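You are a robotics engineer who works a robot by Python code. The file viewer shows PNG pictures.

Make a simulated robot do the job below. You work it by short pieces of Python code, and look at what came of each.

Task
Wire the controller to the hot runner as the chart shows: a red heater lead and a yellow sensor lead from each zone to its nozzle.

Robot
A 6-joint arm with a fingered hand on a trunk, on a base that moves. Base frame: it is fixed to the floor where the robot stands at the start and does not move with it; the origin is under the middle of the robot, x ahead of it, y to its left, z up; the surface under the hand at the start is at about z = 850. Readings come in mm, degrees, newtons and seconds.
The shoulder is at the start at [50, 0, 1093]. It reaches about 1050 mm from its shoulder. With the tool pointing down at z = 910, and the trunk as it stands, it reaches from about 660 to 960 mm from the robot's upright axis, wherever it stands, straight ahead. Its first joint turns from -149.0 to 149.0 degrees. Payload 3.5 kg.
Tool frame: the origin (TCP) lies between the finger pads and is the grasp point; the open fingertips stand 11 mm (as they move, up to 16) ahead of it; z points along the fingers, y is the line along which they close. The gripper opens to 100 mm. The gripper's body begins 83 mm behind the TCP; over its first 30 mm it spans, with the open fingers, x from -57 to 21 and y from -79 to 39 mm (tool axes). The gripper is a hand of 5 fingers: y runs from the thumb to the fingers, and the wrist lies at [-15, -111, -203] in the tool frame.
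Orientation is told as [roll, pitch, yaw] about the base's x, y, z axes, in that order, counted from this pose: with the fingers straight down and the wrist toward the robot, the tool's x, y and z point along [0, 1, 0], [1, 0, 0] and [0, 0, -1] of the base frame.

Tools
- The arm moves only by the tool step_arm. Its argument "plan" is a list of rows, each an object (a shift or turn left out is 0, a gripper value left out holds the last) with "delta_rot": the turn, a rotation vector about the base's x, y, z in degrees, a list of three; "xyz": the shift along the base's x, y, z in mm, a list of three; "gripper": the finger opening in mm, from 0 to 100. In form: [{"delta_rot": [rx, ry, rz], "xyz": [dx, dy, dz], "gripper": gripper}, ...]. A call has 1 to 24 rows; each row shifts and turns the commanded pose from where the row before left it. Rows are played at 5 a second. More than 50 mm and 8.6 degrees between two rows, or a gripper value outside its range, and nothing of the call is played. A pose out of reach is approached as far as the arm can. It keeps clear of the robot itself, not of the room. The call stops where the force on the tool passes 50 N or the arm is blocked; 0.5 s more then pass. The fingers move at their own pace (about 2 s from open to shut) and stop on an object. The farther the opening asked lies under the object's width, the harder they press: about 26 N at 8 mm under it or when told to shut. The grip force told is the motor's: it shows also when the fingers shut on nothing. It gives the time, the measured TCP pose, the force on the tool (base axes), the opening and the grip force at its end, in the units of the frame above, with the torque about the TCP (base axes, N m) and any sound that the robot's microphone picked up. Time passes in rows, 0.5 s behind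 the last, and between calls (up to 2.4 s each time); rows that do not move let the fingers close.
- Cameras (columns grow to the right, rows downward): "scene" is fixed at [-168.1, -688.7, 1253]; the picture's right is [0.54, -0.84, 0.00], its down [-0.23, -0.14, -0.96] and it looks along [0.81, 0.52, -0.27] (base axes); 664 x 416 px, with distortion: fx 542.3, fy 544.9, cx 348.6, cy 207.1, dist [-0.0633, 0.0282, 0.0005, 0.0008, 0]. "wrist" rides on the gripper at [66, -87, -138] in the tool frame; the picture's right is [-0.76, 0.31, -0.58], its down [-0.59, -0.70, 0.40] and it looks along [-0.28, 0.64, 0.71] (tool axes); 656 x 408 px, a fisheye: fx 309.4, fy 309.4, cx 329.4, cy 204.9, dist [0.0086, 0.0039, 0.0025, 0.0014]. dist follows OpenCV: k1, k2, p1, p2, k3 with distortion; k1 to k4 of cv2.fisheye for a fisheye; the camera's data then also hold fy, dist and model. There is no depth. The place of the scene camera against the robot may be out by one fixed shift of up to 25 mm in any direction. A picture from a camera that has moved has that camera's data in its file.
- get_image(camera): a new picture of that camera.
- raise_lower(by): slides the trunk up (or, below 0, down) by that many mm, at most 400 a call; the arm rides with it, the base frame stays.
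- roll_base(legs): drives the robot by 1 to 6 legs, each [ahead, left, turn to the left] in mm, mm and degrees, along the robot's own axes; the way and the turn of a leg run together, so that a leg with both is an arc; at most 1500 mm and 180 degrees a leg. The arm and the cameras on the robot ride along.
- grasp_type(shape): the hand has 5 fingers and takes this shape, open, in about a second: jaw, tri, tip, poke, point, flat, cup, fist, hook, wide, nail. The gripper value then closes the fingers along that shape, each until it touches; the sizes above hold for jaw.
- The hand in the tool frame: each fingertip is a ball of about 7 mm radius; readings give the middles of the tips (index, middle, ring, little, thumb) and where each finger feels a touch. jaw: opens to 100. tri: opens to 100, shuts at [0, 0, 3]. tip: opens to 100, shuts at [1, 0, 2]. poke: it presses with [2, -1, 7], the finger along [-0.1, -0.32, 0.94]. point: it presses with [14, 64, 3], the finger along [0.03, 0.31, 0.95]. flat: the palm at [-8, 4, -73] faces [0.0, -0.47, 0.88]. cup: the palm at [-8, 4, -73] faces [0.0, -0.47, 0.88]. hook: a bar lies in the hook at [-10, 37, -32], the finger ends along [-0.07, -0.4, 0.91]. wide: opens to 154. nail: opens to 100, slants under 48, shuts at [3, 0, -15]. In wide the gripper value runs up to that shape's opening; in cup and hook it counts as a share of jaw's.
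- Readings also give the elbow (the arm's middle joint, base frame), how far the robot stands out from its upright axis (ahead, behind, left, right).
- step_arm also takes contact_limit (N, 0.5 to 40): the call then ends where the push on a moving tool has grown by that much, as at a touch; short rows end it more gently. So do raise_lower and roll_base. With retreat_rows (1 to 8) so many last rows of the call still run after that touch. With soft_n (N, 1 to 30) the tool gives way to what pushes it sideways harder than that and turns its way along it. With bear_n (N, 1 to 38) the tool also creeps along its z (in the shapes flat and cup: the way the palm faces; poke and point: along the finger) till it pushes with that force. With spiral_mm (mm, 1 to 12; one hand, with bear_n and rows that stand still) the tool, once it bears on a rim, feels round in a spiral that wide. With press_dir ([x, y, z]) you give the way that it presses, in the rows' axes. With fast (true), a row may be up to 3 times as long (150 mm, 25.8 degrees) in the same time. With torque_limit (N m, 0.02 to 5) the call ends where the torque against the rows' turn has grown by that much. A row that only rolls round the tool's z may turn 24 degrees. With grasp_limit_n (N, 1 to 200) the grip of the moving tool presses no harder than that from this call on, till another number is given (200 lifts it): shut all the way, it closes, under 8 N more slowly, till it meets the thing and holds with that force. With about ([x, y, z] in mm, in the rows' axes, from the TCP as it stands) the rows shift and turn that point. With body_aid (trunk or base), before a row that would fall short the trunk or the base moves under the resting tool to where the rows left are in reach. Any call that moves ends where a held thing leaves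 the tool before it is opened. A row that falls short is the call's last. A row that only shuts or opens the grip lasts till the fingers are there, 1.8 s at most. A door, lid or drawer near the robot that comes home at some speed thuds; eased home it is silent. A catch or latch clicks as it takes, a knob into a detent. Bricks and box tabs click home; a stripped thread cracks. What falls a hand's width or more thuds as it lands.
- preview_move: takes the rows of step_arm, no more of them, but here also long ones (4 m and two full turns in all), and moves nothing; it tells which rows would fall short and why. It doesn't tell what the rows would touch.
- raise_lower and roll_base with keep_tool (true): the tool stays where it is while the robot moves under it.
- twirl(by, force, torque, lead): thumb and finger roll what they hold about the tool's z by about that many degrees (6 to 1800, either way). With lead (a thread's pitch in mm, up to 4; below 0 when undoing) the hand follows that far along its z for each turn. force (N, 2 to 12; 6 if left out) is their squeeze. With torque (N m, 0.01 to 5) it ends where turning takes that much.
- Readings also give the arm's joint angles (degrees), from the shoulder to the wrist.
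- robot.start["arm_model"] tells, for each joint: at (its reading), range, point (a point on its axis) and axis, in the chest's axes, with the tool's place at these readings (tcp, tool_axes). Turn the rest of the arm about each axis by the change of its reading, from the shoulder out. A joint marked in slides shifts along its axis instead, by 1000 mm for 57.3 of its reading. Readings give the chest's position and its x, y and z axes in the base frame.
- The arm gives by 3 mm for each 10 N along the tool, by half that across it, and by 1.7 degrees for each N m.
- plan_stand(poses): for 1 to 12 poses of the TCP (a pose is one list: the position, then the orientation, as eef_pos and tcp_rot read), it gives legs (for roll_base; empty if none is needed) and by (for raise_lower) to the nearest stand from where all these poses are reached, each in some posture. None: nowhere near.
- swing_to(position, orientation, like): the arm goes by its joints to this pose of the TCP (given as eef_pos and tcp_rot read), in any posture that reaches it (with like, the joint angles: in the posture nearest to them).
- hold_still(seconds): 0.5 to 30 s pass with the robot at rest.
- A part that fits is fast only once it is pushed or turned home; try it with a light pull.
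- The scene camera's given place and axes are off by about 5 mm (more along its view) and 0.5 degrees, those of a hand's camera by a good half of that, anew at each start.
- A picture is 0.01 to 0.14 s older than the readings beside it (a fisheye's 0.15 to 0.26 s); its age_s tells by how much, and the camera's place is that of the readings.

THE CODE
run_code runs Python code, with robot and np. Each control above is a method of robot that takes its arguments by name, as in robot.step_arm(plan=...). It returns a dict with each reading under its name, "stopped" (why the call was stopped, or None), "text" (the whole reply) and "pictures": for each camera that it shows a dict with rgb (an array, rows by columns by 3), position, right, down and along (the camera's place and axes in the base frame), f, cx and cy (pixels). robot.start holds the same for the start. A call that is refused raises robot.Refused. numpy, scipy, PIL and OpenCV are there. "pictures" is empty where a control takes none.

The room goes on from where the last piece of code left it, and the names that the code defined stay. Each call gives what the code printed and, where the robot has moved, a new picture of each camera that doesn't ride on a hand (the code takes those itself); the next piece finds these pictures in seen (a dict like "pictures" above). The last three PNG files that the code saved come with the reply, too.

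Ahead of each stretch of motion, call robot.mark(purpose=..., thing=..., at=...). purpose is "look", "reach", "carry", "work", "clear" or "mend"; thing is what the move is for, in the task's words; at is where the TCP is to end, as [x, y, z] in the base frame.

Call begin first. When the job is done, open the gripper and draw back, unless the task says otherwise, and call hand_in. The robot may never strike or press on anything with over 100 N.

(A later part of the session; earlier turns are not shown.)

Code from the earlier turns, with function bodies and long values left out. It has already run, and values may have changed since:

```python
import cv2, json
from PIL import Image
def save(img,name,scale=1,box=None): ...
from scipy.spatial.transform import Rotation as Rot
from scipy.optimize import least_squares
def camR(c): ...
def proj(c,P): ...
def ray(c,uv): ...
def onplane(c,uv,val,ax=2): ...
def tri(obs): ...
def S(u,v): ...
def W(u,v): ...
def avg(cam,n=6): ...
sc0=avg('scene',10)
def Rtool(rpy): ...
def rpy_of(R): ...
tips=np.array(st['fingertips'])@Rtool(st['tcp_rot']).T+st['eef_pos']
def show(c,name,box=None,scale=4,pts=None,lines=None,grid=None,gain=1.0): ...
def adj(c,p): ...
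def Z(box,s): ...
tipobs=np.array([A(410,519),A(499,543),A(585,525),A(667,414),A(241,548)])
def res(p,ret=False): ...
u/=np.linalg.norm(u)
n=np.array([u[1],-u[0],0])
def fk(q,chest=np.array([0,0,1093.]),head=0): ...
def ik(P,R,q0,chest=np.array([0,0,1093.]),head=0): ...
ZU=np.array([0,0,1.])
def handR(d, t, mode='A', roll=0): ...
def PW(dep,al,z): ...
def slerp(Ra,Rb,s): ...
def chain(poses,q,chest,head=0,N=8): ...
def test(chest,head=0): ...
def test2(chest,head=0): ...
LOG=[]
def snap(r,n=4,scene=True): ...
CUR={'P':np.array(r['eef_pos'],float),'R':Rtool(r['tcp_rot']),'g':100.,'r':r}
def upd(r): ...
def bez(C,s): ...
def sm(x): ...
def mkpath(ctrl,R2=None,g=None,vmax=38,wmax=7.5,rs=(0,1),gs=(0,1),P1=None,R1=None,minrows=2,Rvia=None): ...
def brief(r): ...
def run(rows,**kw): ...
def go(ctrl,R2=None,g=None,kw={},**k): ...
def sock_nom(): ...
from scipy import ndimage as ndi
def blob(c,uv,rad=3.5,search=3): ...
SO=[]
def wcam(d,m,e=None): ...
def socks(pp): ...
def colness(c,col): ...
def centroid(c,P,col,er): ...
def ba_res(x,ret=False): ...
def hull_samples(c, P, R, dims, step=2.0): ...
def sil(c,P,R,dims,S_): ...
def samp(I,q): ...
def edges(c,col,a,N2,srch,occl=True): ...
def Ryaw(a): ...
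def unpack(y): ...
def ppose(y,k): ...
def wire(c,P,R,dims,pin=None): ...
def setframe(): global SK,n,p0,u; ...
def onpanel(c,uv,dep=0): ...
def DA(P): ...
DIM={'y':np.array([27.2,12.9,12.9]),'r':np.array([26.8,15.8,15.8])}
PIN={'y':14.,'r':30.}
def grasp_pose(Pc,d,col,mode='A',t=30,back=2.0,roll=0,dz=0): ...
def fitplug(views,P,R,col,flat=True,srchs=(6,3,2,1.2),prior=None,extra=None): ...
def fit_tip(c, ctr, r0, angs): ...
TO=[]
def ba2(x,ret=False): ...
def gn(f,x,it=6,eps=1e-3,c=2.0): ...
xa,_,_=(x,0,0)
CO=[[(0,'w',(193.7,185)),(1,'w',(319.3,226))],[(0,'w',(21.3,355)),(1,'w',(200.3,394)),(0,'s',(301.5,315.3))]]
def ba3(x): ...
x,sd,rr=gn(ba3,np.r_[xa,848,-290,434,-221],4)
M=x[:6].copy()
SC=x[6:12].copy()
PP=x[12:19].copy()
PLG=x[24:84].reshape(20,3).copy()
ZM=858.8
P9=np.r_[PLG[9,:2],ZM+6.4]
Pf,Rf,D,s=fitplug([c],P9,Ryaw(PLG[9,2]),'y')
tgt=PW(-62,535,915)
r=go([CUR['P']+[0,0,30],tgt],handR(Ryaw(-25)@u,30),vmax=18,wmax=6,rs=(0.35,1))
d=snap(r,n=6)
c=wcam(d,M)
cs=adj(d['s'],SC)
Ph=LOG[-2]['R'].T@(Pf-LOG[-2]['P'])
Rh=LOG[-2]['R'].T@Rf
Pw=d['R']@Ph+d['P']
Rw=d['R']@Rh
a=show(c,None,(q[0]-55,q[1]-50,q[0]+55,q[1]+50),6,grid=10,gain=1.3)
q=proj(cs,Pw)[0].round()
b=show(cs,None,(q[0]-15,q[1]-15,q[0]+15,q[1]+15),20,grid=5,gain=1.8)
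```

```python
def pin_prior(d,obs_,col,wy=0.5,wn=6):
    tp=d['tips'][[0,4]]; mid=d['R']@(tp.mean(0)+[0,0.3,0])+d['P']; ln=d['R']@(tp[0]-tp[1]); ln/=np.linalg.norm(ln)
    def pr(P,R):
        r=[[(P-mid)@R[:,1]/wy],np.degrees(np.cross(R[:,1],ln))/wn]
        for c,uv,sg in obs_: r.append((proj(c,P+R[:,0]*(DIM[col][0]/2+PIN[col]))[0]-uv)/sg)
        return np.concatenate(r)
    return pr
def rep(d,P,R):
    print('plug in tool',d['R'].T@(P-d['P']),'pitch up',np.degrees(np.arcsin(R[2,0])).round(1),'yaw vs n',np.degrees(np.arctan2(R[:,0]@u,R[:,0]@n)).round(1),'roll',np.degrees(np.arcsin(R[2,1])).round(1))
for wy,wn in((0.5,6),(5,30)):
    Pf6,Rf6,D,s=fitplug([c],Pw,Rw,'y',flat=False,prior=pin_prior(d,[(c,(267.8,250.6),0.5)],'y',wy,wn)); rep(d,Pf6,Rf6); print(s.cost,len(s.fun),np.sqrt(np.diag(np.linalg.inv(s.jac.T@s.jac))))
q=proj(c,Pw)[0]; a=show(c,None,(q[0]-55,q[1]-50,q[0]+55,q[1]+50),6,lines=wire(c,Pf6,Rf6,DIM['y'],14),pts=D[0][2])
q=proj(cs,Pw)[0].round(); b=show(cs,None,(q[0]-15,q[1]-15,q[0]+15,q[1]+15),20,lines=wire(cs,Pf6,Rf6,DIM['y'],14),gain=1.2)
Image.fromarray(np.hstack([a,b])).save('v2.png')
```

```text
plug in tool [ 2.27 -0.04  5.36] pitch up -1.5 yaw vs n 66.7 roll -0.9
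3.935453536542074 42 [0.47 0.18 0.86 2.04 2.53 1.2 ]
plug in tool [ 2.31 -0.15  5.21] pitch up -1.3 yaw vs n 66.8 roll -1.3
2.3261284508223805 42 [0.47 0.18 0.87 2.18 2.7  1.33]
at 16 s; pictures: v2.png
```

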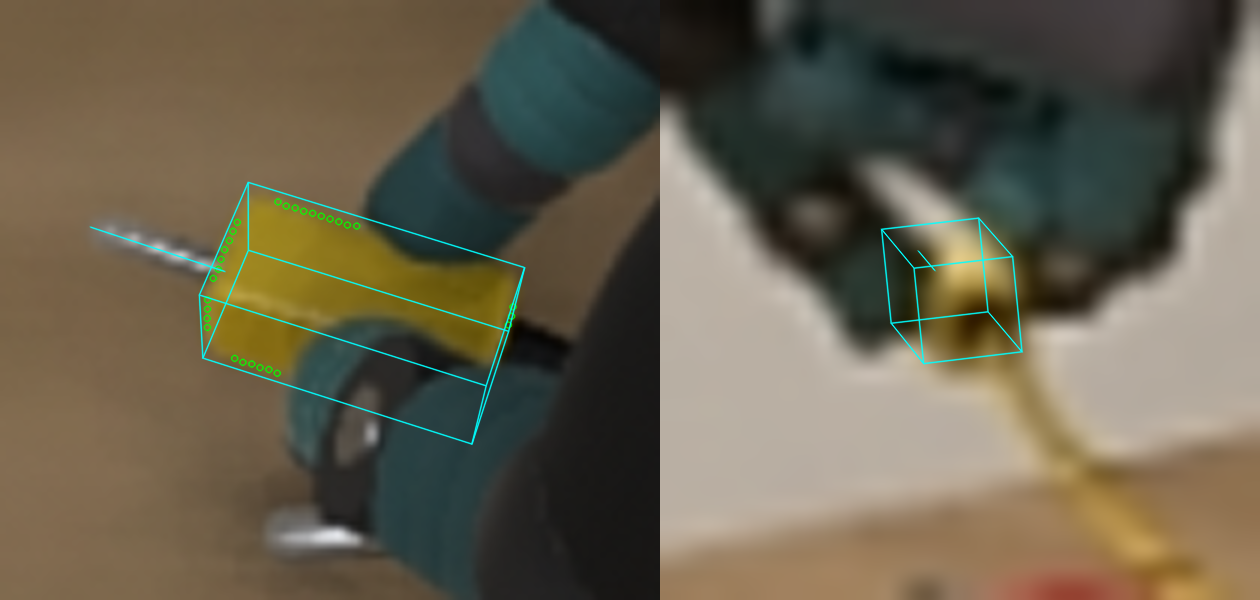

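```python
CTp=np.mean([(d['w']['position']-d['P'])@d['R'] for d in LOG],0)
CTR=Rot.from_matrix([d['R'].T@camR(d['w']) for d in LOG]).mean().as_matrix(); print(CTp)
def toolpose(d):
    Rc=Rot.from_matrix(camR(d['w'])@CTR.T).as_matrix(); Pc=d['w']['position']-Rc@CTp
    return (Pc+d['P'])/2, slerp(Rc,d['R'],.5)
def camat(d,P,R,m=None):
    m=M if m is None else m
    c=dict(d['w']); Rc=R@CTR; c['position']=P+R@CTp+Rc@m[:3]; c['right'],c['down'],c['along']=(Rc@Rot.from_rotvec(np.radians(m[3:6])).as_matrix()).T
    return c
def toolcam(d,m=None): return camat(d,np.zeros(3),np.eye(3),m)
for v,i,uv in TO: print(v,uv-proj(toolcam(LOG[v]),LOG[v]['tips'][i])[0])
for dd_ in LOG[-3:]:
    ct=toolcam(dd_); tp=dd_['tips'][[0,4]]
    for wy in(0.1,5):
        pr=lambda P,R: np.r_[np.repeat((P[1]-tp[:,1].mean()-.3)/wy/3,9),np.degrees(np.cross(R[:,1],[0,-1,0]))/4]
        P6,R6,D,s=fitplug([ct],np.array([1,2.4,8.]),d['R'].T@Rf6,'y',flat=False,prior=pr); print(P6,R6[:,0],s.cost)
Ph=np.array([0.6,2.5,8.]);Rh=d['R'].T@Rf6
RI=handR(n,30); tip_t=Ph+Rh[:,0]*27.6
tgt=SK[10]-n*10-RI@tip_t; print(DA(tgt))
r=go([PW(-75,475,915),tgt],RI,vmax=18,wmax=7,rs=(0,0.85)); print(r['fingertips'])
r=robot.hold_still(seconds=0.5);upd(r)
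d=snap(r,n=8); P_,R_=toolpose(d); c=camat(d,P_,R_); cs=adj(d['s'],SC)
Pw=R_@Ph+P_;Rw=R_@Rh
q=proj(c,Pw)[0]; a=show(c,None,(q[0]-75,q[1]-50,q[0]+35,q[1]+50),6,lines=wire(c,Pw,Rw,DIM['y'],14),pts=proj(c,SK))
q=proj(cs,Pw)[0].round(); b=show(cs,None,(q[0]-20,q[1]-25,q[0]+30,q[1]+25),12,lines=wire(cs,Pw,Rw,DIM['y'],14),pts=proj(cs,SK))
Image.fromarray(np.hstack([a,b])).save('v2.png'); show(c,'v1.png',None,2,pts=proj(c,SK))
```

```text
[  65.5   -86.72 -138.51]
1 [ 1.39 -0.19]
3 [-0.09  0.96]
5 [-0.25  1.21]
[ 2.78 -0.31  8.39] [0.84 0.01 0.54] 12.312687641955932
[ 4.04 -2.11  5.33] [ 0.86 -0.01  0.5 ] 5.988302121838479
[2.1  2.43 9.62] [ 0.85 -0.05  0.53] 5.361131663514679
[3.32 0.14 5.79] [ 0.85 -0.04  0.52] 0.9789906821828682
[ 1.49  2.63 10.39] [ 0.88 -0.07  0.46] 6.844345878425716
[ 3.13 -0.41  5.21] [ 0.87 -0.04  0.48] 1.679187182611059
[-42.1  461.21 911.09]
t 19.1 stop None P [786.  324.  911.5] dep/al -43.4 461.3 rot [30.1, 0.0, -99.7] F [-0.6, -0.2, -0.4] w 5.8 gf 26.5 q [-14.2, 89.0, 0.0, 16.4, -45.9, -82.2, 127.7]
  >> touch: [[1.8, 8.3, 3.0], -, -, -, [1.4, -3.5, 1.8]]
  >> joints allow a turn about the tool's z of: [30.0, -90.0]
[[1.1, 13.4, 3.5], [-7.7, -15.9, -48.5], [-23.1, -18.6, -55.1], [-31.9, -16.5, -63.6], [1.0, -9.0, 2.6]]
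at 20 s; pictures: scene, v2.png, v1.png
```

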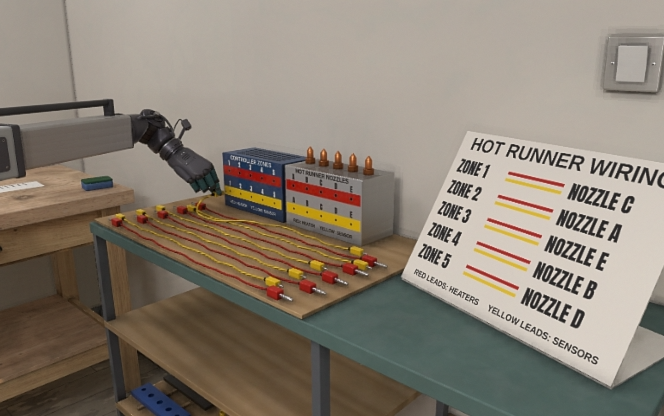

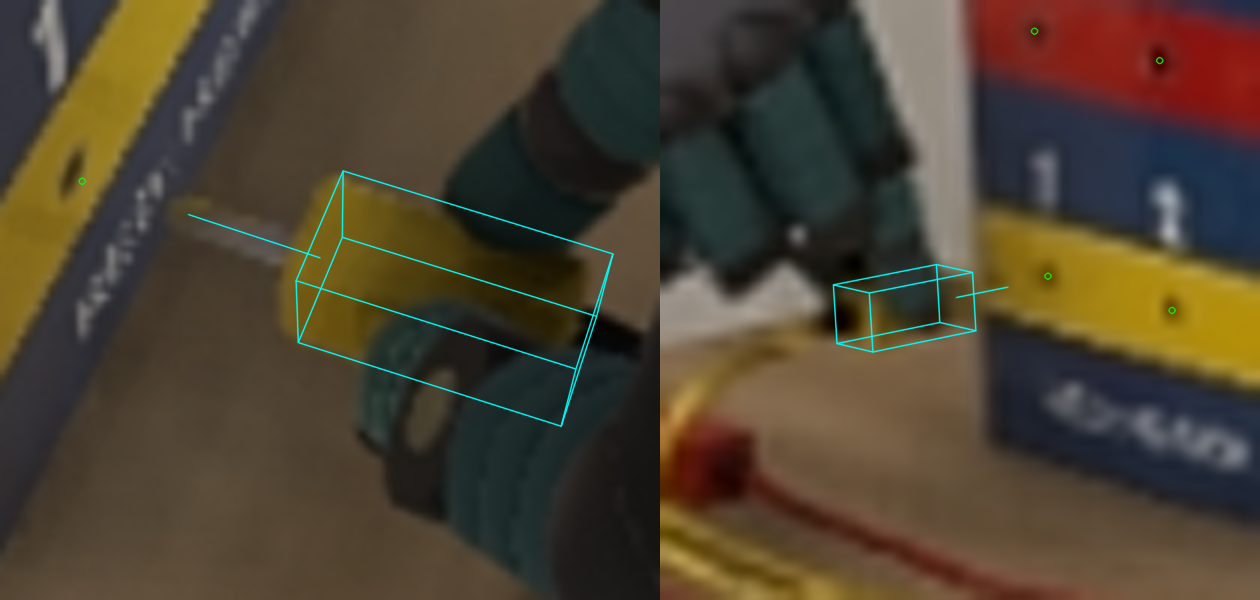

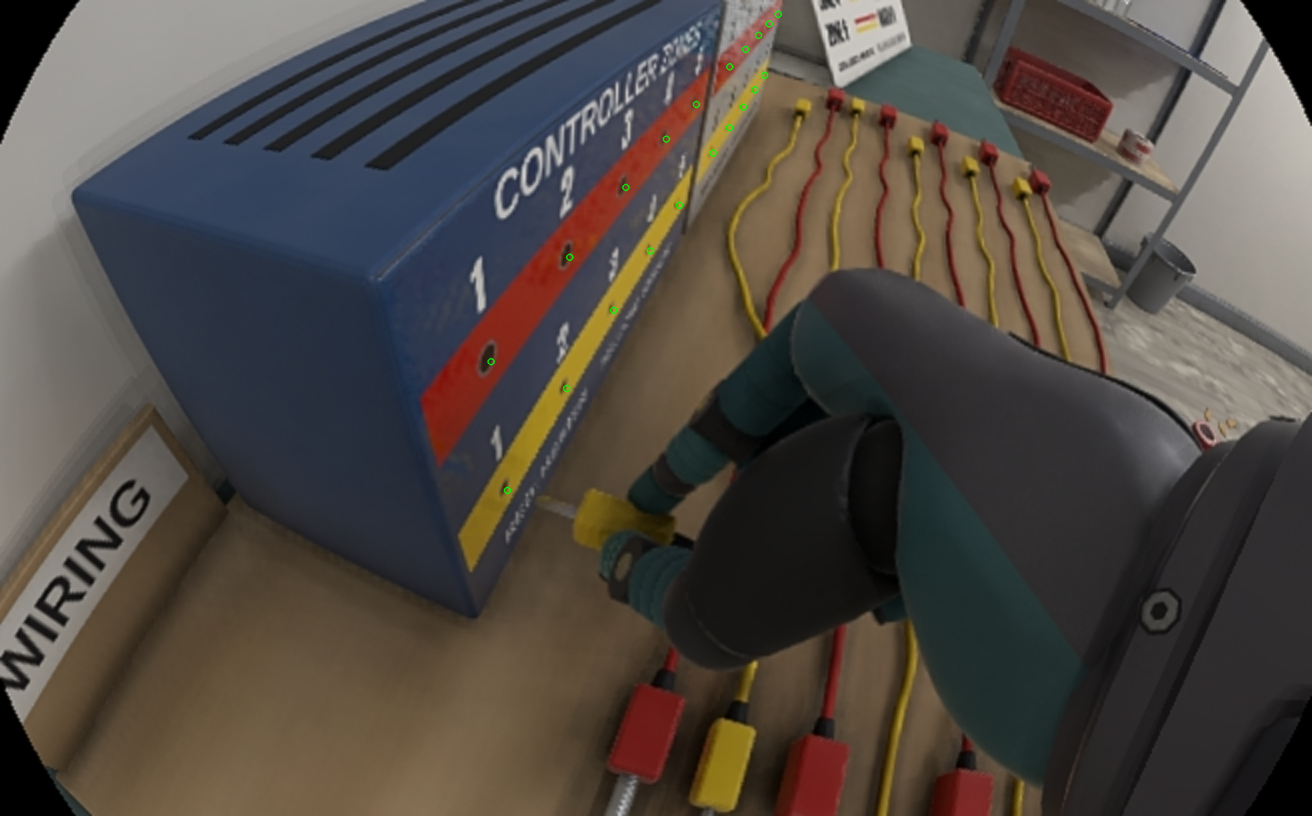

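```python
d['s']=avg('scene',24); d['w']['rgb']=avg('wrist',16)['rgb']; c=camat(d,P_,R_); cs=adj(d['s'],SC)
q=proj(c,Pw)[0]; a=show(c,None,(q[0]-75,q[1]-30,q[0]+35,q[1]+25),10,grid=10,gain=1.7)
q=proj(cs,Pw)[0].round(); b=show(cs,None,(q[0]-20,q[1]-10,q[0]+24,q[1]+12),25,grid=5,gain=1.6)
Image.fromarray(np.vstack([a,b])).save('v2.png')
```

```text
at 20 s; pictures: v2.png
```

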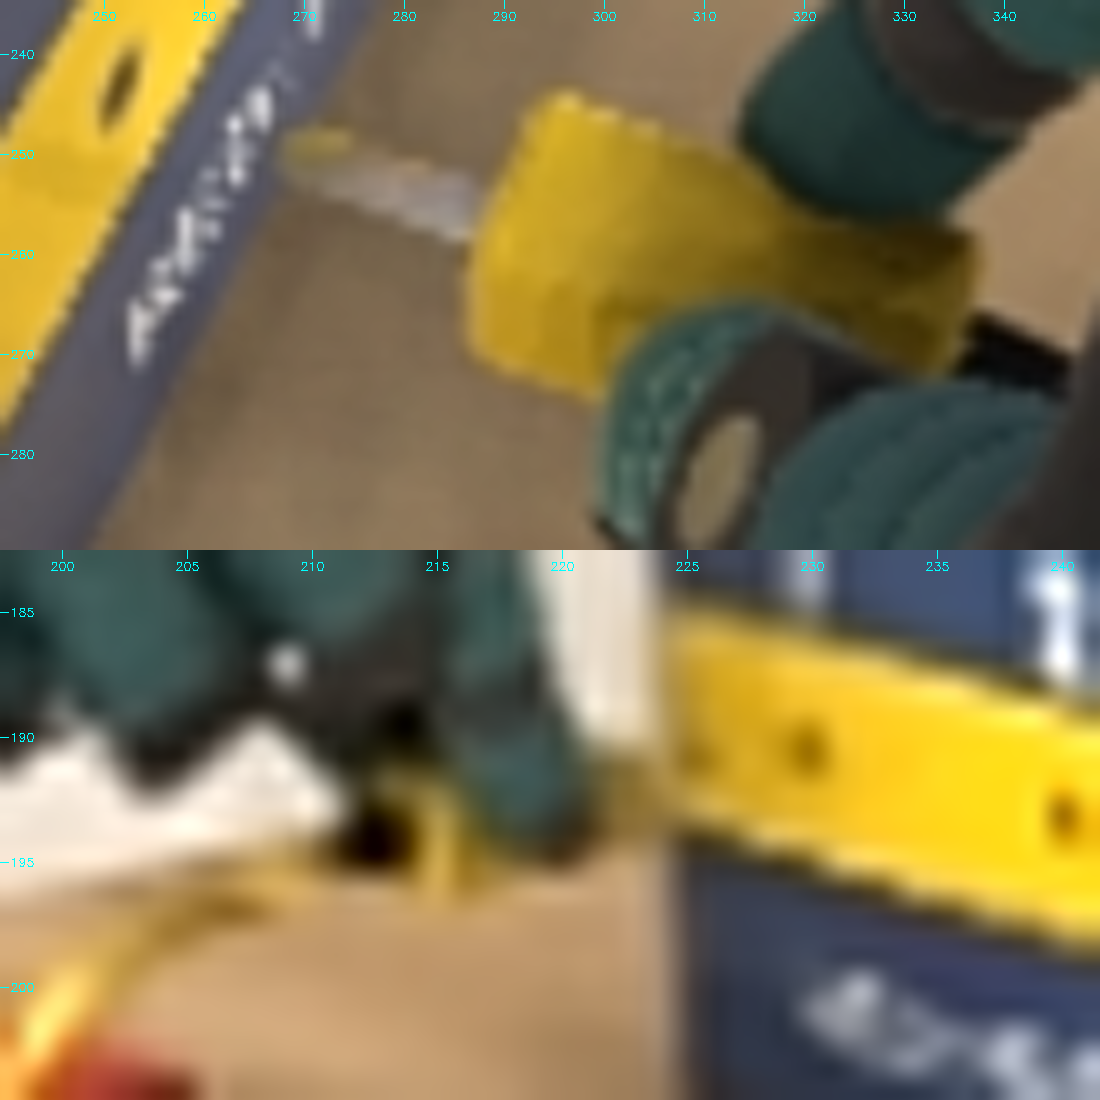

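```python
def blob2(c,uv,search=3,win=9):
    img=c['rgb'][...,0].astype(float); g=ndi.gaussian_filter(img,0.9); x,y=int(round(uv[0])),int(round(uv[1]))
    if not(14<x<img.shape[1]-14 and 14<y<img.shape[0]-14): return None
    w=g[y-search:y+search+1,x-search:x+search+1]; j,i=np.unravel_index(w.argmin(),w.shape); cx,cy=x-search+i,y-search+j
    p=img[cy-win:cy+win+1,cx-win:cx+win+1]; up=cv2.resize(p,None,fx=4,fy=4,interpolation=cv2.INTER_CUBIC)
    lo=up[4*win-2:4*win+6,4*win-2:4*win+6].min(); hi=np.percentile(up[4*win-16:4*win+20,4*win-16:4*win+20],80)
    if hi-lo<18: return None
    lab,N=ndi.label(up<(lo+hi)/2); k=lab[4*win+2,4*win+2]
    if k==0: return None
    m=lab==k
    if m[0].any() or m[-1].any() or m[:,0].any() or m[:,-1].any(): return None
    yy,xx=np.nonzero(m); return np.array([cx-win+(xx.mean()+.5)/4-.5,cy-win+(yy.mean()+.5)/4-.5])
def holes(c,ids,search=3):
    pr=proj(c,SK); out=[]
    for k in ids:
        b=blob2(c,pr[k],search)
        if b is not None: out.append((k,b))
    return out
hs=holes(c,[0,1,2,3,10,11,12,13]); print([(k,(b-proj(c,SK[k])[0]).round(1)) for k,b in hs])
vi=len(LOG)-1
SO+= [(vi,'w',k,b,0.25) for k,b in hs]
def ba4(x,views):
    m=x[:6];s=x[6:12];pp=x[12:19];E=dict(zip(views,x[19:].reshape(-1,6)))
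    cams={}
    for v in views: cams[(v,'w')]=adj(camat(LOG[v],*toolpose(LOG[v]),m),E[v])
    cams[(0,'s')]=adj(sc0,s); SK=socks(pp); E=x[19:].reshape(-1,6)
    r=[(m-M0)/[1.5,1.5,1.2,.2,.2,.2],s[:3]/12,s[3:]/0.4,E[:,:3].ravel()/0.5,E[:,3:].ravel()/0.05,(pp[4:]-[45,25,55])/0.1]
    r+=[(proj(cams[(v,c)],SK[k])[0]-uv)/sg for v,c,k,uv,sg in SO]
    for v,i,uv in TO: r.append((proj(toolcam(LOG[v],m),LOG[v]['tips'][i])[0]-uv)/1.0)
    for ob in CO:
        P,e=tri([(cams[(v,c)],uv) for v,c,uv in ob]); r+=[[(P[2]-858.8)/1.5]]+[(proj(cams[(v,c)],P)[0]-uv)/.3 for v,c,uv in ob]
    r.append((proj(cams[(0,'s')],tips)-tipobs).ravel()/0.7)
    return np.concatenate([np.ravel(y) for y in r])
M0=M.copy()
def recal():
    global M,SC,PP,EV
    views=sorted({0}|{s[0] for s in SO})
    x,sd,rr=gn(lambda x:ba4(x,views),np.r_[M,SC,PP,np.zeros(6*len(views))],3)
    M=x[:6].copy();SC=x[6:12].copy();PP=x[12:19].copy();EV=dict(zip(views,x[19:].reshape(-1,6)));setframe()
    print((rr**2).sum().round(),len(rr),'m',M,sd[:6],'\ns',SC,'\npp',PP,sd[12:19]);print(x[19:].reshape(-1,6)[-6:])
recal()
c=adj(camat(d,P_,R_),EV[vi]); cs=adj(d['s'],SC)
T,e=tri([(c,(267.7,250.3)),(cs,(226.3,190.8))]); print(DA(T)-DA(SK[10]),e)
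for wy in(0.5,5):
    P6,R6,D,s=fitplug([c],Pw,Rw,'y',flat=False,prior=lambda P,R:np.r_[pin_prior(dict(d,P=P_+EV[vi][:3],R=R_),[(c,(267.7,250.3),.5),(cs,(226.3,190.8),.4)],'y',wy,6)(P,R),(proj(cs,P-R[:,0]*17)[0]-(212.7,194.2))/.4])
    rep(dict(P=P_+EV[vi][:3],R=R_),P6,R6); print(DA(P6+R6[:,0]*27.6)-DA(SK[10]),s.fun[6:14])
```

```text
[(0, array([-2. , -1.6])), (1, array([-1.9, -1.1])), (2, array([-1.7, -0.8])), (3, array([-1.5, -0.8])), (10, array([-1.7, -1.3]))]
37.0 179 m [ 0.54 -0.91  1.17  0.1  -0.07 -0.15] [0.43 0.44 0.71 0.09 0.07 0.07] 
s [-9.9  -7.54 -3.98 -0.34 -0.08  0.1 ] 
pp [ 757.9  -108.66   -9.6   904.4    45.01   25.     54.98] [0.59 0.42 0.08 0.61 0.05 0.09 0.09]
[[ 0.02  0.28  0.17  0.03 -0.   -0.01]
 [ 0.04  0.28 -0.01  0.01  0.    0.04]
 [ 0.04 -1.44  0.68 -0.05 -0.01 -0.04]
 [-0.08  0.38 -0.73  0.03  0.01 -0.01]]
[-11.     0.8    0.93] [array([-0.3, -0.5]), array([-0.1,  0.1])]
plug in tool [2.84 1.52 7.6 ] pitch up -0.5 yaw vs n 2.8 roll 9.6
[-10.75   0.51   0.28] [ 0.54  1.29 -0.19  0.23 -0.88 -0.86  0.12  0.83]
plug in tool [2.95 1.13 7.22] pitch up -0.2 yaw vs n 2.0 roll 6.9
[-10.84   0.49   0.82] [ 0.18  0.85 -0.13  0.1  -0.68 -1.76  0.03  0.35]
at 20 s; pictures: none, as the robot has not moved
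```

```python
tip_t=R_.T@((T+P6+R6[:,0]*27.6)/2-P_-EV[vi][:3]); print(tip_t)
def cmdpose():
    t=robot.preview_move(plan=[{'xyz':[0,0,0]}])['text']; a=np.array(json.loads(t[t.index('[['):t.index(']]')+2]))
    r=CUR['r']; return (a-np.array(r['fingertips'])@Rtool(r['tcp_rot']).T).mean(0)
print('cmd-meas',DA(cmdpose())-DA(CUR['P']))
robot.mark(purpose='work',thing='yellow sensor plug into zone 1',at=(CUR['P']+n*25).tolist())
dl=n*8.5-0.6*u-0.6*ZU
r=run([{'xyz':(dl/2).tolist()}]*2+[{}],contact_limit=3)
def meas(r,k,ids,tip_t,n_=6):
    d=snap(r,n=n_); P_,R_=toolpose(d); c=camat(d,P_,R_); hs=holes(c,ids)
    def f(e):
        cc=adj(c,e); return np.r_[e[:3]/0.7,e[3:]/0.06,np.concatenate([(proj(cc,SK[j])[0]-b)/.3 for j,b in hs]+[[]])]
    e=least_squares(f,np.zeros(6),method='lm').x if hs else np.zeros(6); c=adj(c,e); P_=P_+e[:3]
    T=P_+R_@tip_t; print('holes',[j for j,b in hs],'e',e[:3],'tip-hole',DA(T)-DA(SK[k]))
    return d,c,P_,R_,T
d,c,P_,R_,T=meas(r,10,[0,1,2,3,10,11,12],tip_t); print('cmd-meas',DA(cmdpose())-DA(CUR['P']))
q=proj(c,T)[0]; show(c,'v2.png',(q[0]-35,q[1]-25,q[0]+75,q[1]+35),8,gain=1.6,pts=proj(c,[T,SK[10]]))
```

```text
[26.73  0.01 21.02]
cmd-meas [ 0.63 -1.39  0.3 ]
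t 21.0 stop None P [793.5 320.4 911.3] dep/al -36.5 459.0 rot [30.0, -0.2, -99.7] F [-0.9, 0.2, 0.3] w 5.7 gf 26.0 q [-13.8, 89.0, 0.0, 16.8, -45.9, -81.9, 127.4]
  >> touch: [[1.0, 8.7, 3.8], -, -, -, [0.3, -4.0, 1.6]]
  >> joints allow a turn about the tool's z of: [30.0, -90.0]
holes [0, 1, 2, 3, 10] e [ 0.6   1.45 -1.55] tip-hole [-1.9   0.13  0.44]
cmd-meas [ 0.89  0.41 -0.11]
at 21 s; pictures: scene, v2.png
```

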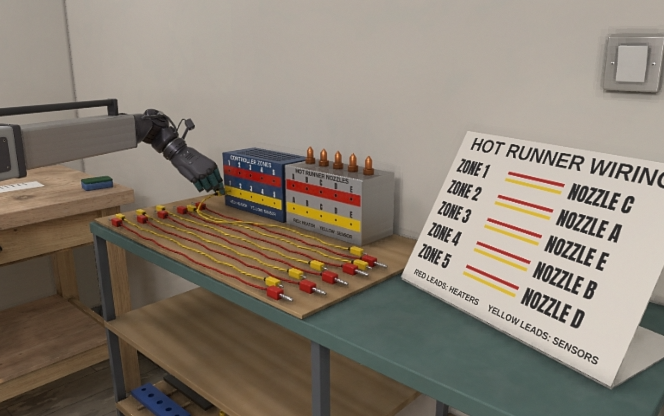

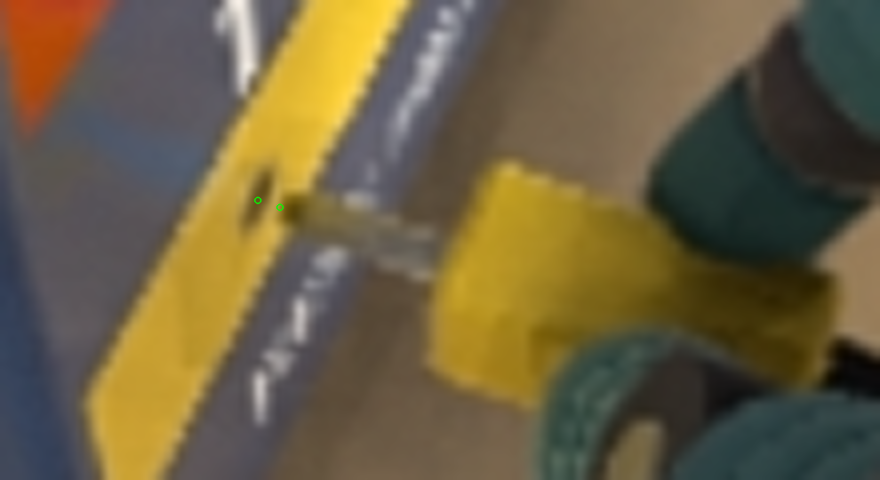

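```python
r=run([{'xyz':(n*2.0).tolist()}]*10,contact_limit=8); print(r['moment'],r['fingertips'])
d,c,P_,R_,T=meas(r,10,[0,1,2,3,11,12],tip_t); print('cmd-meas',DA(cmdpose())-DA(CUR['P']))
q=proj(c,SK[10])[0]; show(c,'v2.png',(q[0]-35,q[1]-25,q[0]+75,q[1]+35),8,gain=1.6,pts=proj(c,[T,SK[10]]))
```

```text
t 23.1 stop stopped in row 8: the force on the tool changed by as much as was asked; the commanded pose now lies on the row's line, as far along as the tool got P [804.3 320.6 912.7] dep/al -25.8 461.0 rot [29.9, -0.2, -99.7] F [-3.4, 2.3, -0.9] w 5.8 gf 26.4 q [-13.5, 89.0, 0.0, 17.4, -45.8, -81.8, 127.1]
  >> touch: [[0.7, 9.0, 2.9], -, -, -, [0.0, -3.7, 1.5]]
  >> joints allow a turn about the tool's z of: [20.0, -90.0]
  >> stopped in row 8: the force on the tool changed by as much as was asked; the commanded pose now lies on the row's line, as far along as the tool got
[0.0, 0.02, 0.01] [[1.1, 13.4, 3.5], [-7.7, -15.9, -48.5], [-23.1, -18.6, -55.1], [-31.9, -16.5, -63.6], [0.1, -9.7, 3.3]]
holes [0, 1, 2] e [-0.23  0.28 -1.35] tip-hole [7.84 0.08 1.52]
cmd-meas [ 0.18 -1.28 -1.55]
at 23 s; pictures: scene, v2.png
```

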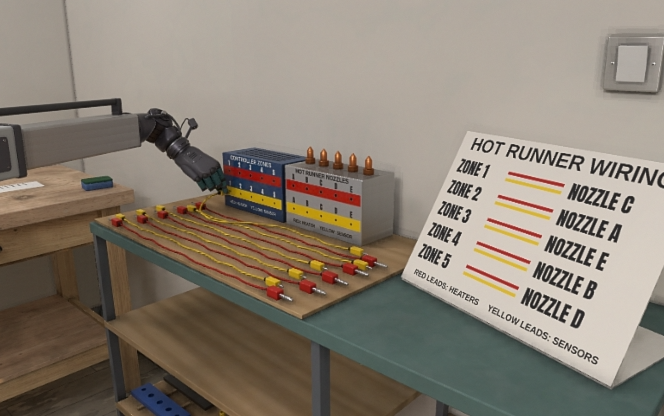

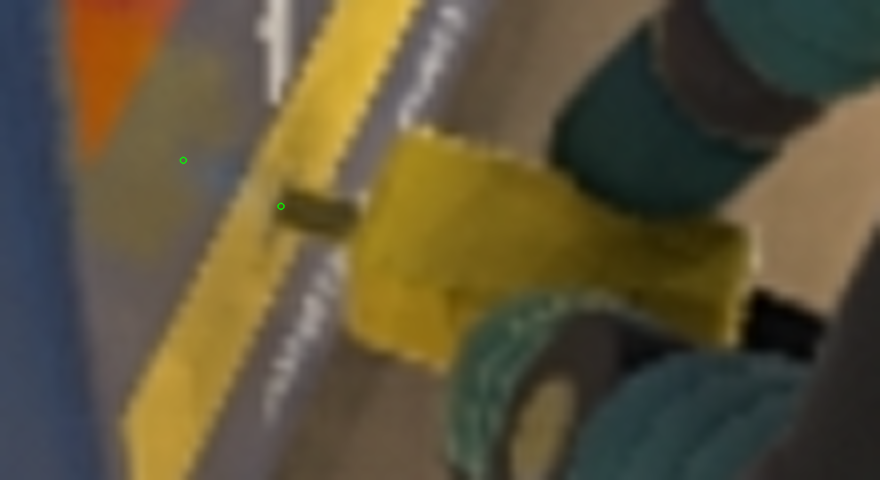

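```python
r=run([{'xyz':(n*1.5).tolist()}]*10,contact_limit=18); print(r['moment'],r['fingertips'])
d,c,P_,R_,T=meas(r,10,[0,1,2,3,11,12],tip_t); print('cmd-meas',DA(cmdpose())-DA(CUR['P']))
q=proj(c,SK[10])[0]; show(c,'v2.png',(q[0]-35,q[1]-25,q[0]+75,q[1]+35),8,gain=1.6,lines=wire(c,SK[10]-n*13.6,Ryaw(PP[2]),DIM['y']))
```

```text
t 25.4 stop None P [812.9 318.6 913.8] dep/al -17.0 460.5 rot [29.7, 0.0, -100.1] F [-18.3, 5.9, 0.2] w 6.2 gf 26.1 q [-13.2, 89.1, 0.0, 18.0, -45.7, -82.1, 126.9]
  >> touch: [[0.2, 9.8, 3.2], -, -, -, [-7.4, -2.5, 1.1]]
  >> joints allow a turn about the tool's z of: [10.0, -90.0]
[0.05, 0.05, -0.25] [[1.1, 13.4, 3.5], [-7.7, -15.9, -48.5], [-23.1, -18.6, -55.1], [-31.9, -16.5, -63.6], [-7.5, -8.0, 1.5]]
holes [] e [0. 0. 0.] tip-hole [16.78 -0.45  4.59]
cmd-meas [ 6.84 -1.18 -2.73]
at 25 s; pictures: scene, v2.png
```

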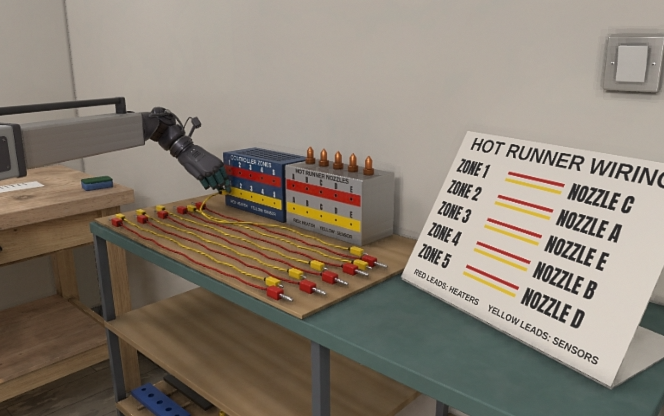

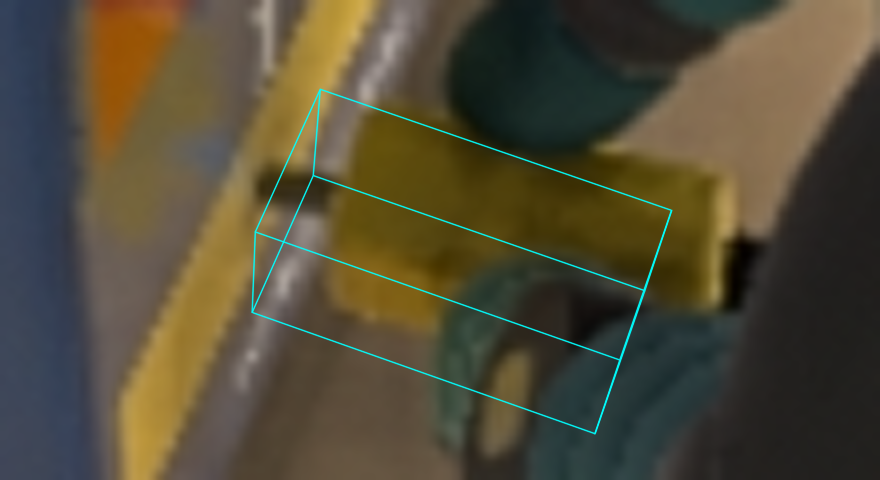

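```python
d1=d
robot.mark(purpose='mend',thing='yellow sensor plug, cocked in zone 1',at=(CUR['P']-n*6).tolist())
r=run([{'xyz':(-n*3.5).tolist()}]*4+[{}]*2); print(r['moment'],r['fingertips'])
d,c,P_,R_,T=meas(r,10,[0,1,2,3,11,12],tip_t,12); print('cmd-meas',DA(cmdpose())-DA(CUR['P']))
q=proj(c,SK[10])[0]; a=show(c,None,(q[0]-25,q[1]-20,q[0]+75,q[1]+35),10,gain=1.8,lines=wire(c,SK[10]-n*20.6,Ryaw(PP[2]),DIM['y'],7),grid=10)
ims=[]
for dd_ in(d1,d):
    cs=adj(dd_['s'],SC); ims.append(show(cs,None,(212,181,237,201),20,gain=1.5,grid=5,lines=wire(cs,SK[10]-n*20.6,Ryaw(PP[2]),DIM['y'],7)))
Image.fromarray(np.vstack([a,np.hstack(ims)])).save('v2.png')
```

```text
t 26.7 stop None P [809.2 319.5 910. ] dep/al -20.8 460.7 rot [30.1, -0.2, -99.7] F [8.1, 0.3, 0.1] w 5.2 gf 26.6 q [-13.4, 89.1, 0.0, 17.5, -45.9, -81.6, 127.2]
  >> mean force: [6.94, 0.61, 0.53]
  >> touch: [[0.8, 8.2, 3.4], -, -, -, [-3.4, -4.2, 2.0]]
  >> joints allow a turn about the tool's z of: [20.0, -90.0]
[-0.05, -0.01, -0.06] [[1.1, 12.1, 3.7], [-7.7, -15.9, -48.5], [-23.1, -18.6, -55.1], [-31.9, -16.5, -63.6], [-3.2, -9.2, 2.0]]
holes [1] e [-1.44 -0.39  0.33] tip-hole [11.75 -0.75  1.9 ]
cmd-meas [-3.58 -1.7   0.99]
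at 27 s; pictures: scene, v2.png
```

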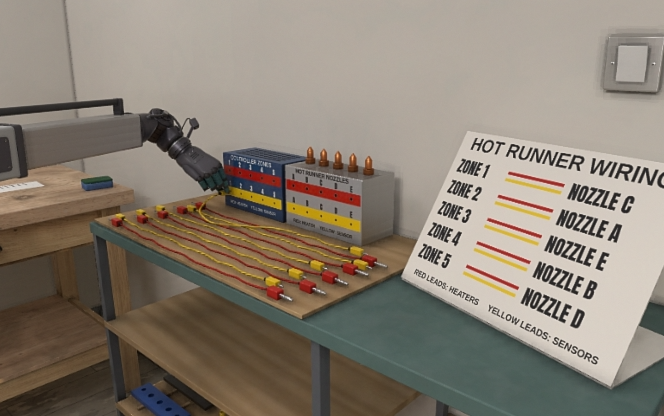

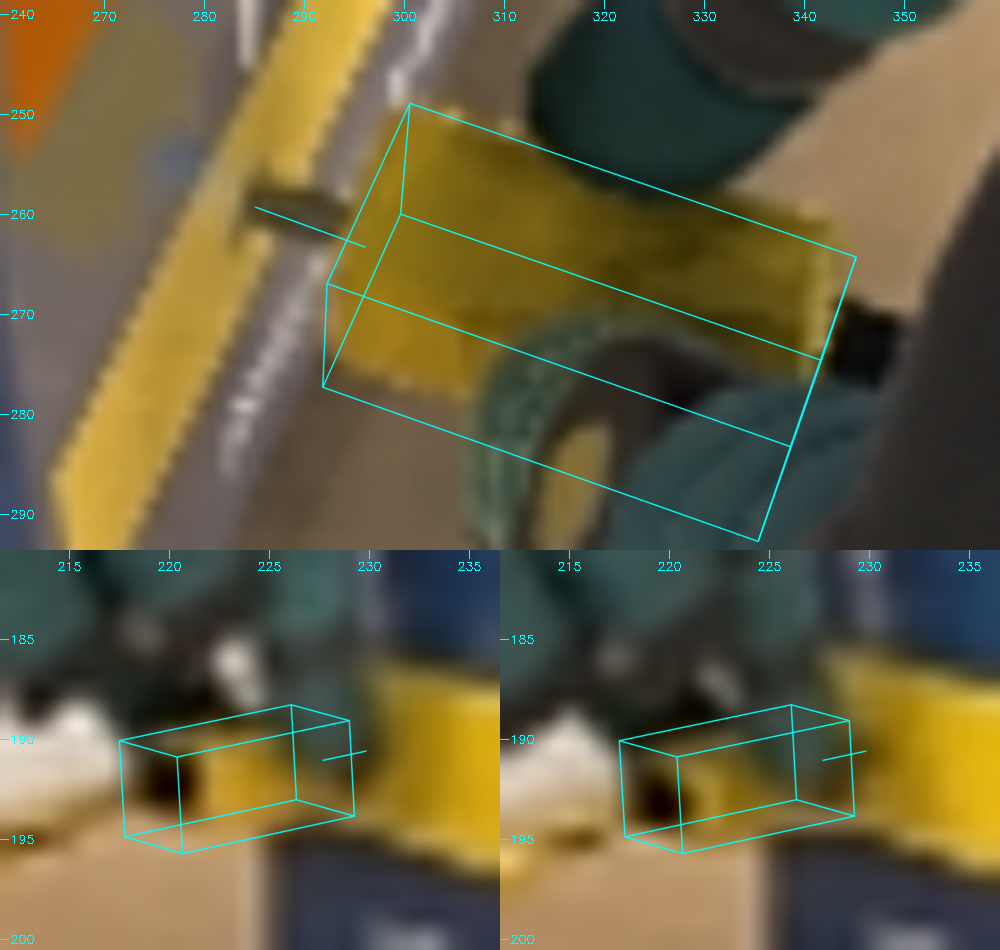

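```python
def FM(r):
    F=np.array(r.get('mean force',r['force'])); Mo=np.array(r['moment'])*1000
    print('  F(n,u,z)',np.array([F@n,F@u,F[2]]),'M(n,u,z) Nmm',np.array([Mo@n,Mo@u,Mo[2]]).round(0),'tips',r['fingertips'][0],r['fingertips'][4])
dl=n*3.2+u*2.5-ZU*1.0
r=run([{'xyz':(dl/2).tolist(),'gripper':0}]*2+[{}]*3,grasp_limit_n=14); FM(r)
d,c,P_,R_,T=meas(r,10,[0,1,2,3,11,12],tip_t,12); print('cmd-meas',DA(cmdpose())-DA(CUR['P']))
def look_in(d,c,k,gap,col,name='v2.png'):
    Pn=SK[k]-n*(DIM[col][0]/2+gap); q=proj(c,Pn)[0].round()
    a=show(c,None,(q[0]-55,q[1]-30,q[0]+45,q[1]+25),8,gain=1.7,lines=wire(c,Pn,Ryaw(PP[2]),DIM[col],max(gap,.1)),grid=10)
    cs=adj(d['s'],SC); q=proj(cs,Pn)[0].round(); b=show(cs,None,(q[0]-12,q[1]-11,q[0]+12,q[1]+11),20,gain=1.5,grid=5,lines=wire(cs,Pn,Ryaw(PP[2]),DIM[col],max(gap,.1)))
    Image.fromarray(np.hstack([a,b])).save(name)
look_in(d,c,10,6.5,'y')
```

```text
t 28.2 stop None P [809.4 319.7 909.3] dep/al -20.7 461.0 rot [30.1, -0.3, -99.8] F [0.7, -1.2, 2.0] w 7.1 gf 14.3 q [-13.5, 89.0, 0.0, 17.7, -46.0, -81.8, 127.4]
  >> mean force: [-1.75, -1.36, 1.41]
  >> touch: [[1.6, 9.1, 3.1], -, -, -, [-5.1, -4.4, 2.0]]
  >> joints allow a turn about the tool's z of: [20.0, -90.0]
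  F(n,u,z) [-1.5  -1.63  1.41] M(n,u,z) Nmm [ -39.   -7. -100.] tips [1.3, 13.1, 3.0] [-5.3, -9.0, 1.4]
holes [] e [0. 0. 0.] tip-hole [13.63  0.22  0.95]
cmd-meas [0.14 0.64 0.67]
at 28 s; pictures: scene, v2.png
```

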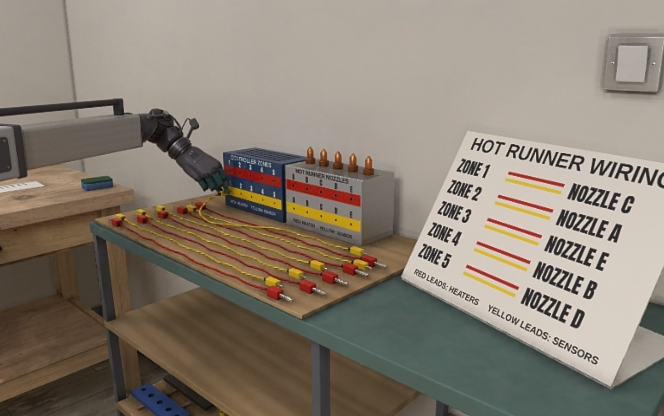

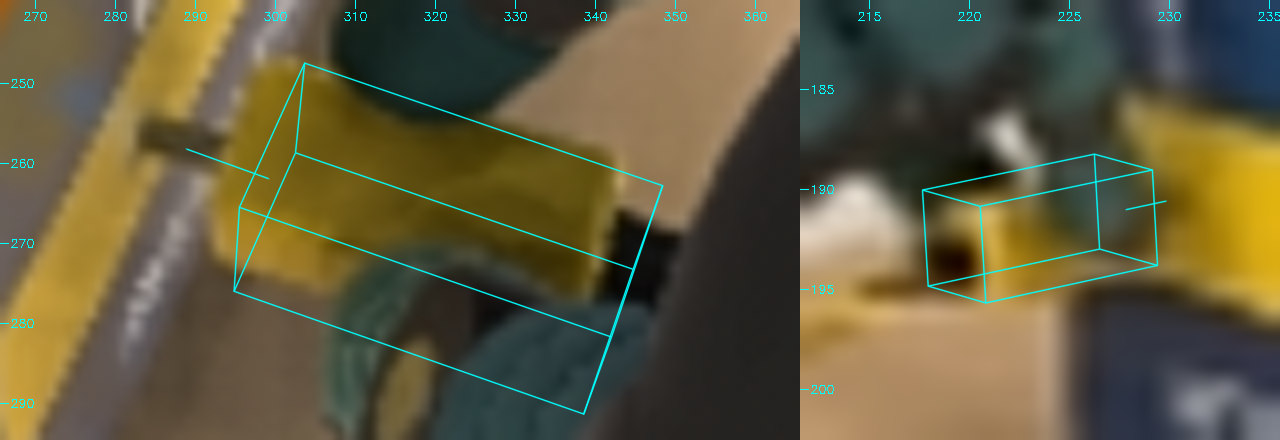

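```python
r=run([{'gripper':0}]+[{}]*2,grasp_limit_n=3); FM(r)
d,c,P_,R_,T=meas(r,10,[0,1,2,3,11,12],tip_t,12); print('cmd-meas',DA(cmdpose())-DA(CUR['P']))
look_in(d,c,10,6.5,'y'); show(c,'v1.png',(180,60,400,320),4,pts=proj(c,SK))
```

```text
t 29.2 stop None P [807.9 320.5 909.6] dep/al -22.3 461.5 rot [30.0, -0.2, -99.7] F [-0.8, -1.0, 1.3] w 8.8 gf 3.0 q [-13.5, 88.9, 0.0, 17.6, -45.9, -81.7, 127.2]
  >> mean force: [0.63, -0.97, 1.91]
  >> touch: [[1.2, 8.0, 3.1], -, -, -, [-3.7, -4.9, 2.0]]
  >> joints allow a turn about the tool's z of: [20.0, -90.0]
  F(n,u,z) [ 0.78 -0.85  1.91] M(n,u,z) Nmm [ 25. -26.   0.] tips [1.5, 12.9, 3.3] [-4.0, -11.2, 2.0]
holes [0, 1, 2] e [-0.28 -0.45 -0.5 ] tip-hole [11.78  0.47  0.07]
cmd-meas [ 1.71 -0.08  0.48]
at 29 s; pictures: scene, v2.png, v1.png
```

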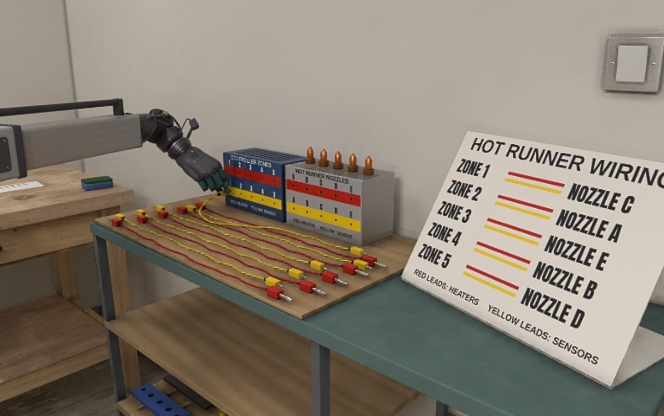

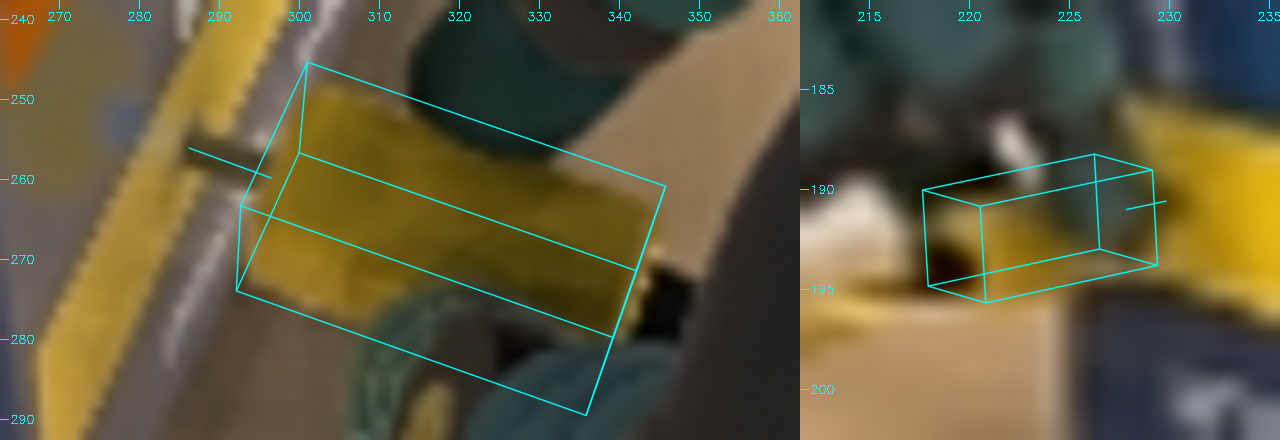

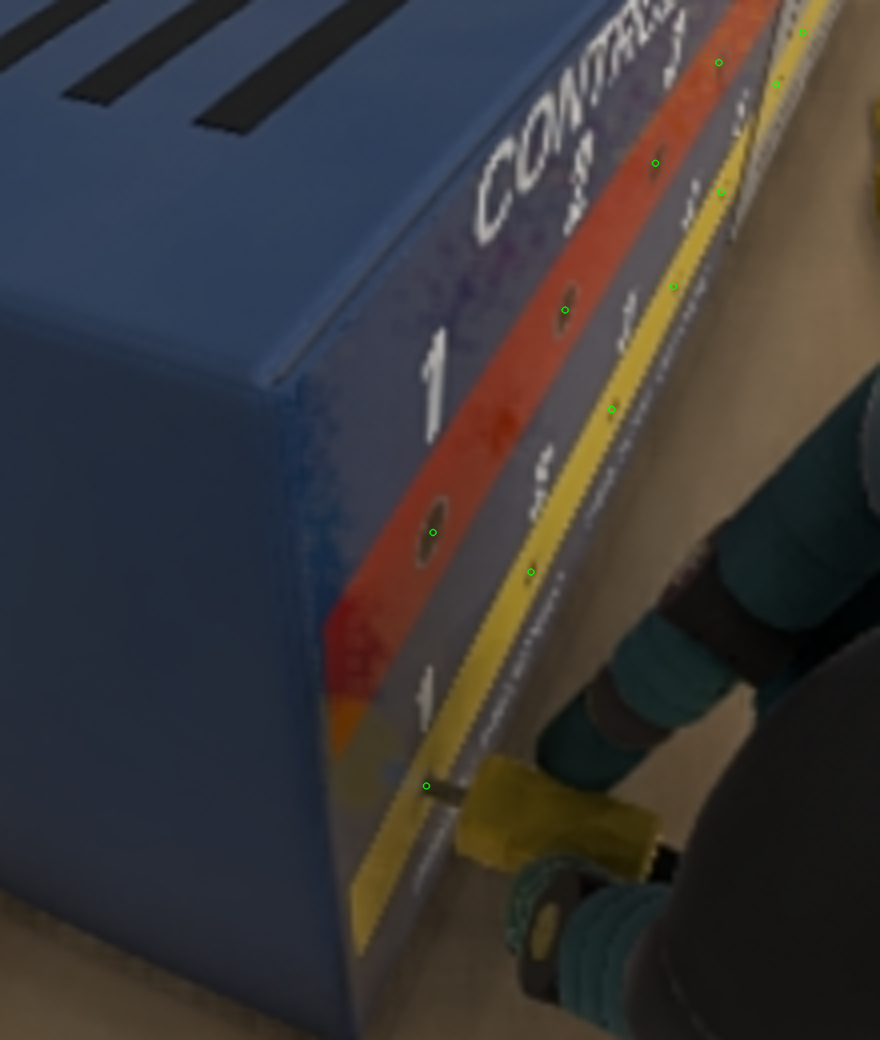

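```python
r=run([{'gripper':18}]+[{}]*1,grasp_limit_n=200); FM(r)
d,c,P_,R_,T=meas(r,10,[0,1,2,3,11,12],tip_t,8)
look_in(d,c,10,6.5,'y'); print(DA(d['tips'][[0,4]]@R_.T+P_)-DA(SK[10]))
```

```text
t 30.9 stop None P [808.3 320.5 909.3] dep/al -21.9 461.6 rot [30.0, -0.2, -99.7] F [0.5, -0.4, 0.1] w 18.1 gf 0.1 q [-13.5, 88.9, 0.0, 17.7, -45.9, -81.7, 127.2]
  >> mean force: [-0.32, -0.09, 0.35]
  >> joints allow a turn about the tool's z of: [20.0, -90.0]
  F(n,u,z) [-0.3  -0.14  0.35] M(n,u,z) Nmm [ 12.  -8. -10.] tips [0.1, 16.5, 3.5] [-0.3, -16.9, 3.3]
holes [0, 1, 2] e [-0.59 -0.27 -0.58] tip-hole [11.85  0.7  -0.33]
[[-20.   -15.74   1.6 ]
 [-20.4   17.66   1.46]]
at 31 s; pictures: scene, v2.png
```

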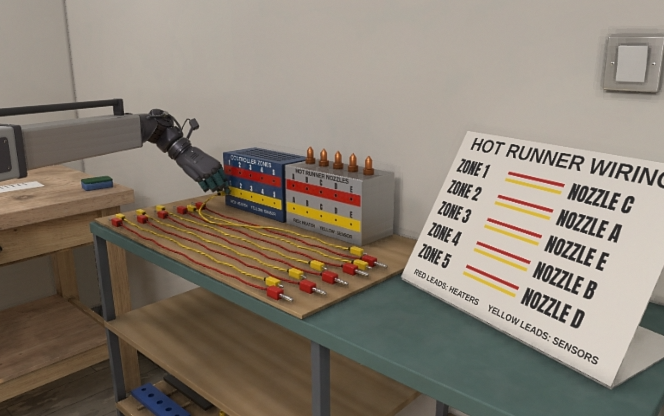

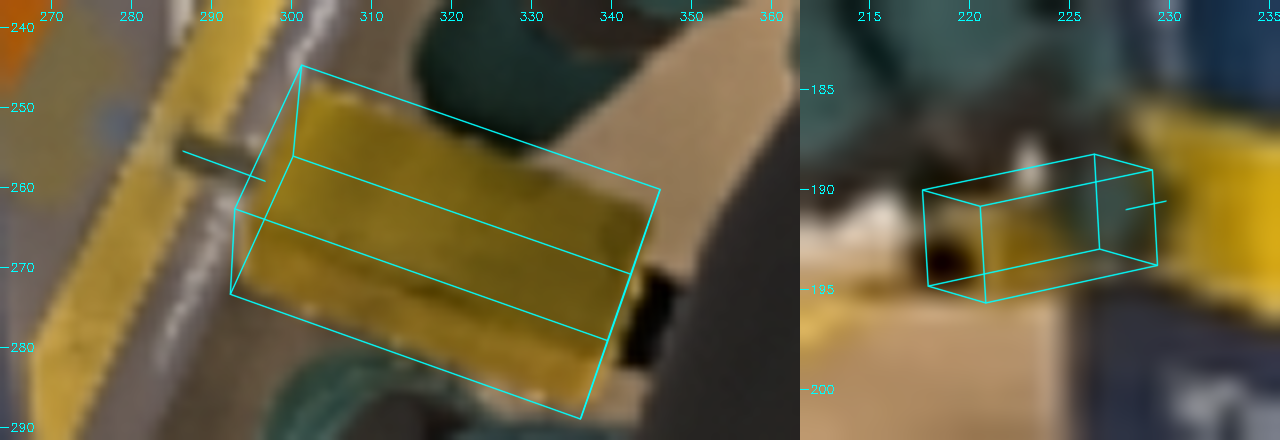

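```python
dl=-n*6-u*0.0-ZU*1.3
rows=[{'xyz':(dl/2).tolist(),'delta_rot':[0,0,-2.5]}]*2+[{'gripper':0}]
r=run(rows); FM(r)
r=run([{'xyz':(n*1.0).tolist()}]*12+[{}]*2,contact_limit=13); FM(r)
d,c,P_,R_,T=meas(r,10,[0,1,2,3,11,12],tip_t,8)
look_in(d,c,10,7,'y'); print(DA(d['tips'][[0,4]]@R_.T+P_)-DA(SK[10]))
```

```text
t 33.0 stop None P [803.4 322.3 908.4] dep/al -27.0 462.5 rot [30.2, -0.2, -104.5] F [1.7, -0.1, 0.5] w 7.3 gf 26.6 q [-14.1, 88.8, 0.0, 18.1, -46.4, -85.4, 131.1]
  >> touch: [[0.8, 9.6, 3.0], -, -, -, [0.7, -4.2, 1.9]]
  >> joints allow a turn about the tool's z of: [10.0, -100.0]
  F(n,u,z) [1.69 0.18 0.5 ] M(n,u,z) Nmm [10.  2. 50.] tips [1.0, 12.8, 2.4] [-0.2, -8.9, 2.1]
t 35.6 stop stopped in row 11: the force on the tool changed by as much as was asked; the commanded pose now lies on the row's line, as far along as the tool got P [807.4 320.9 909.9] dep/al -22.8 461.8 rot [30.0, -0.3, -104.7] F [-6.4, 2.8, 0.3] w 6.9 gf 25.9 q [-13.9, 88.9, 0.0, 18.3, -46.3, -85.7, 131.0]
  >> touch: [[1.4, 9.2, 3.5], -, -, -, [0.6, -4.1, 2.1]]
  >> joints allow a turn about the tool's z of: [10.0, -100.0]
  >> stopped in row 11: the force on the tool changed by as much as was asked; the commanded pose now lies on the row's line, as far along as the tool got
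  F(n,u,z) [-6.78  1.69  0.3 ] M(n,u,z) Nmm [  5.  31. -40.] tips [1.0, 12.8, 2.4] [0.1, -7.6, 2.0]
holes [] e [0. 0. 0.] tip-hole [10.31 -1.73  0.54]
[[-22.28 -11.68   3.85]
 [-21.46   8.73   3.65]]
at 36 s; pictures: scene, v2.png
```

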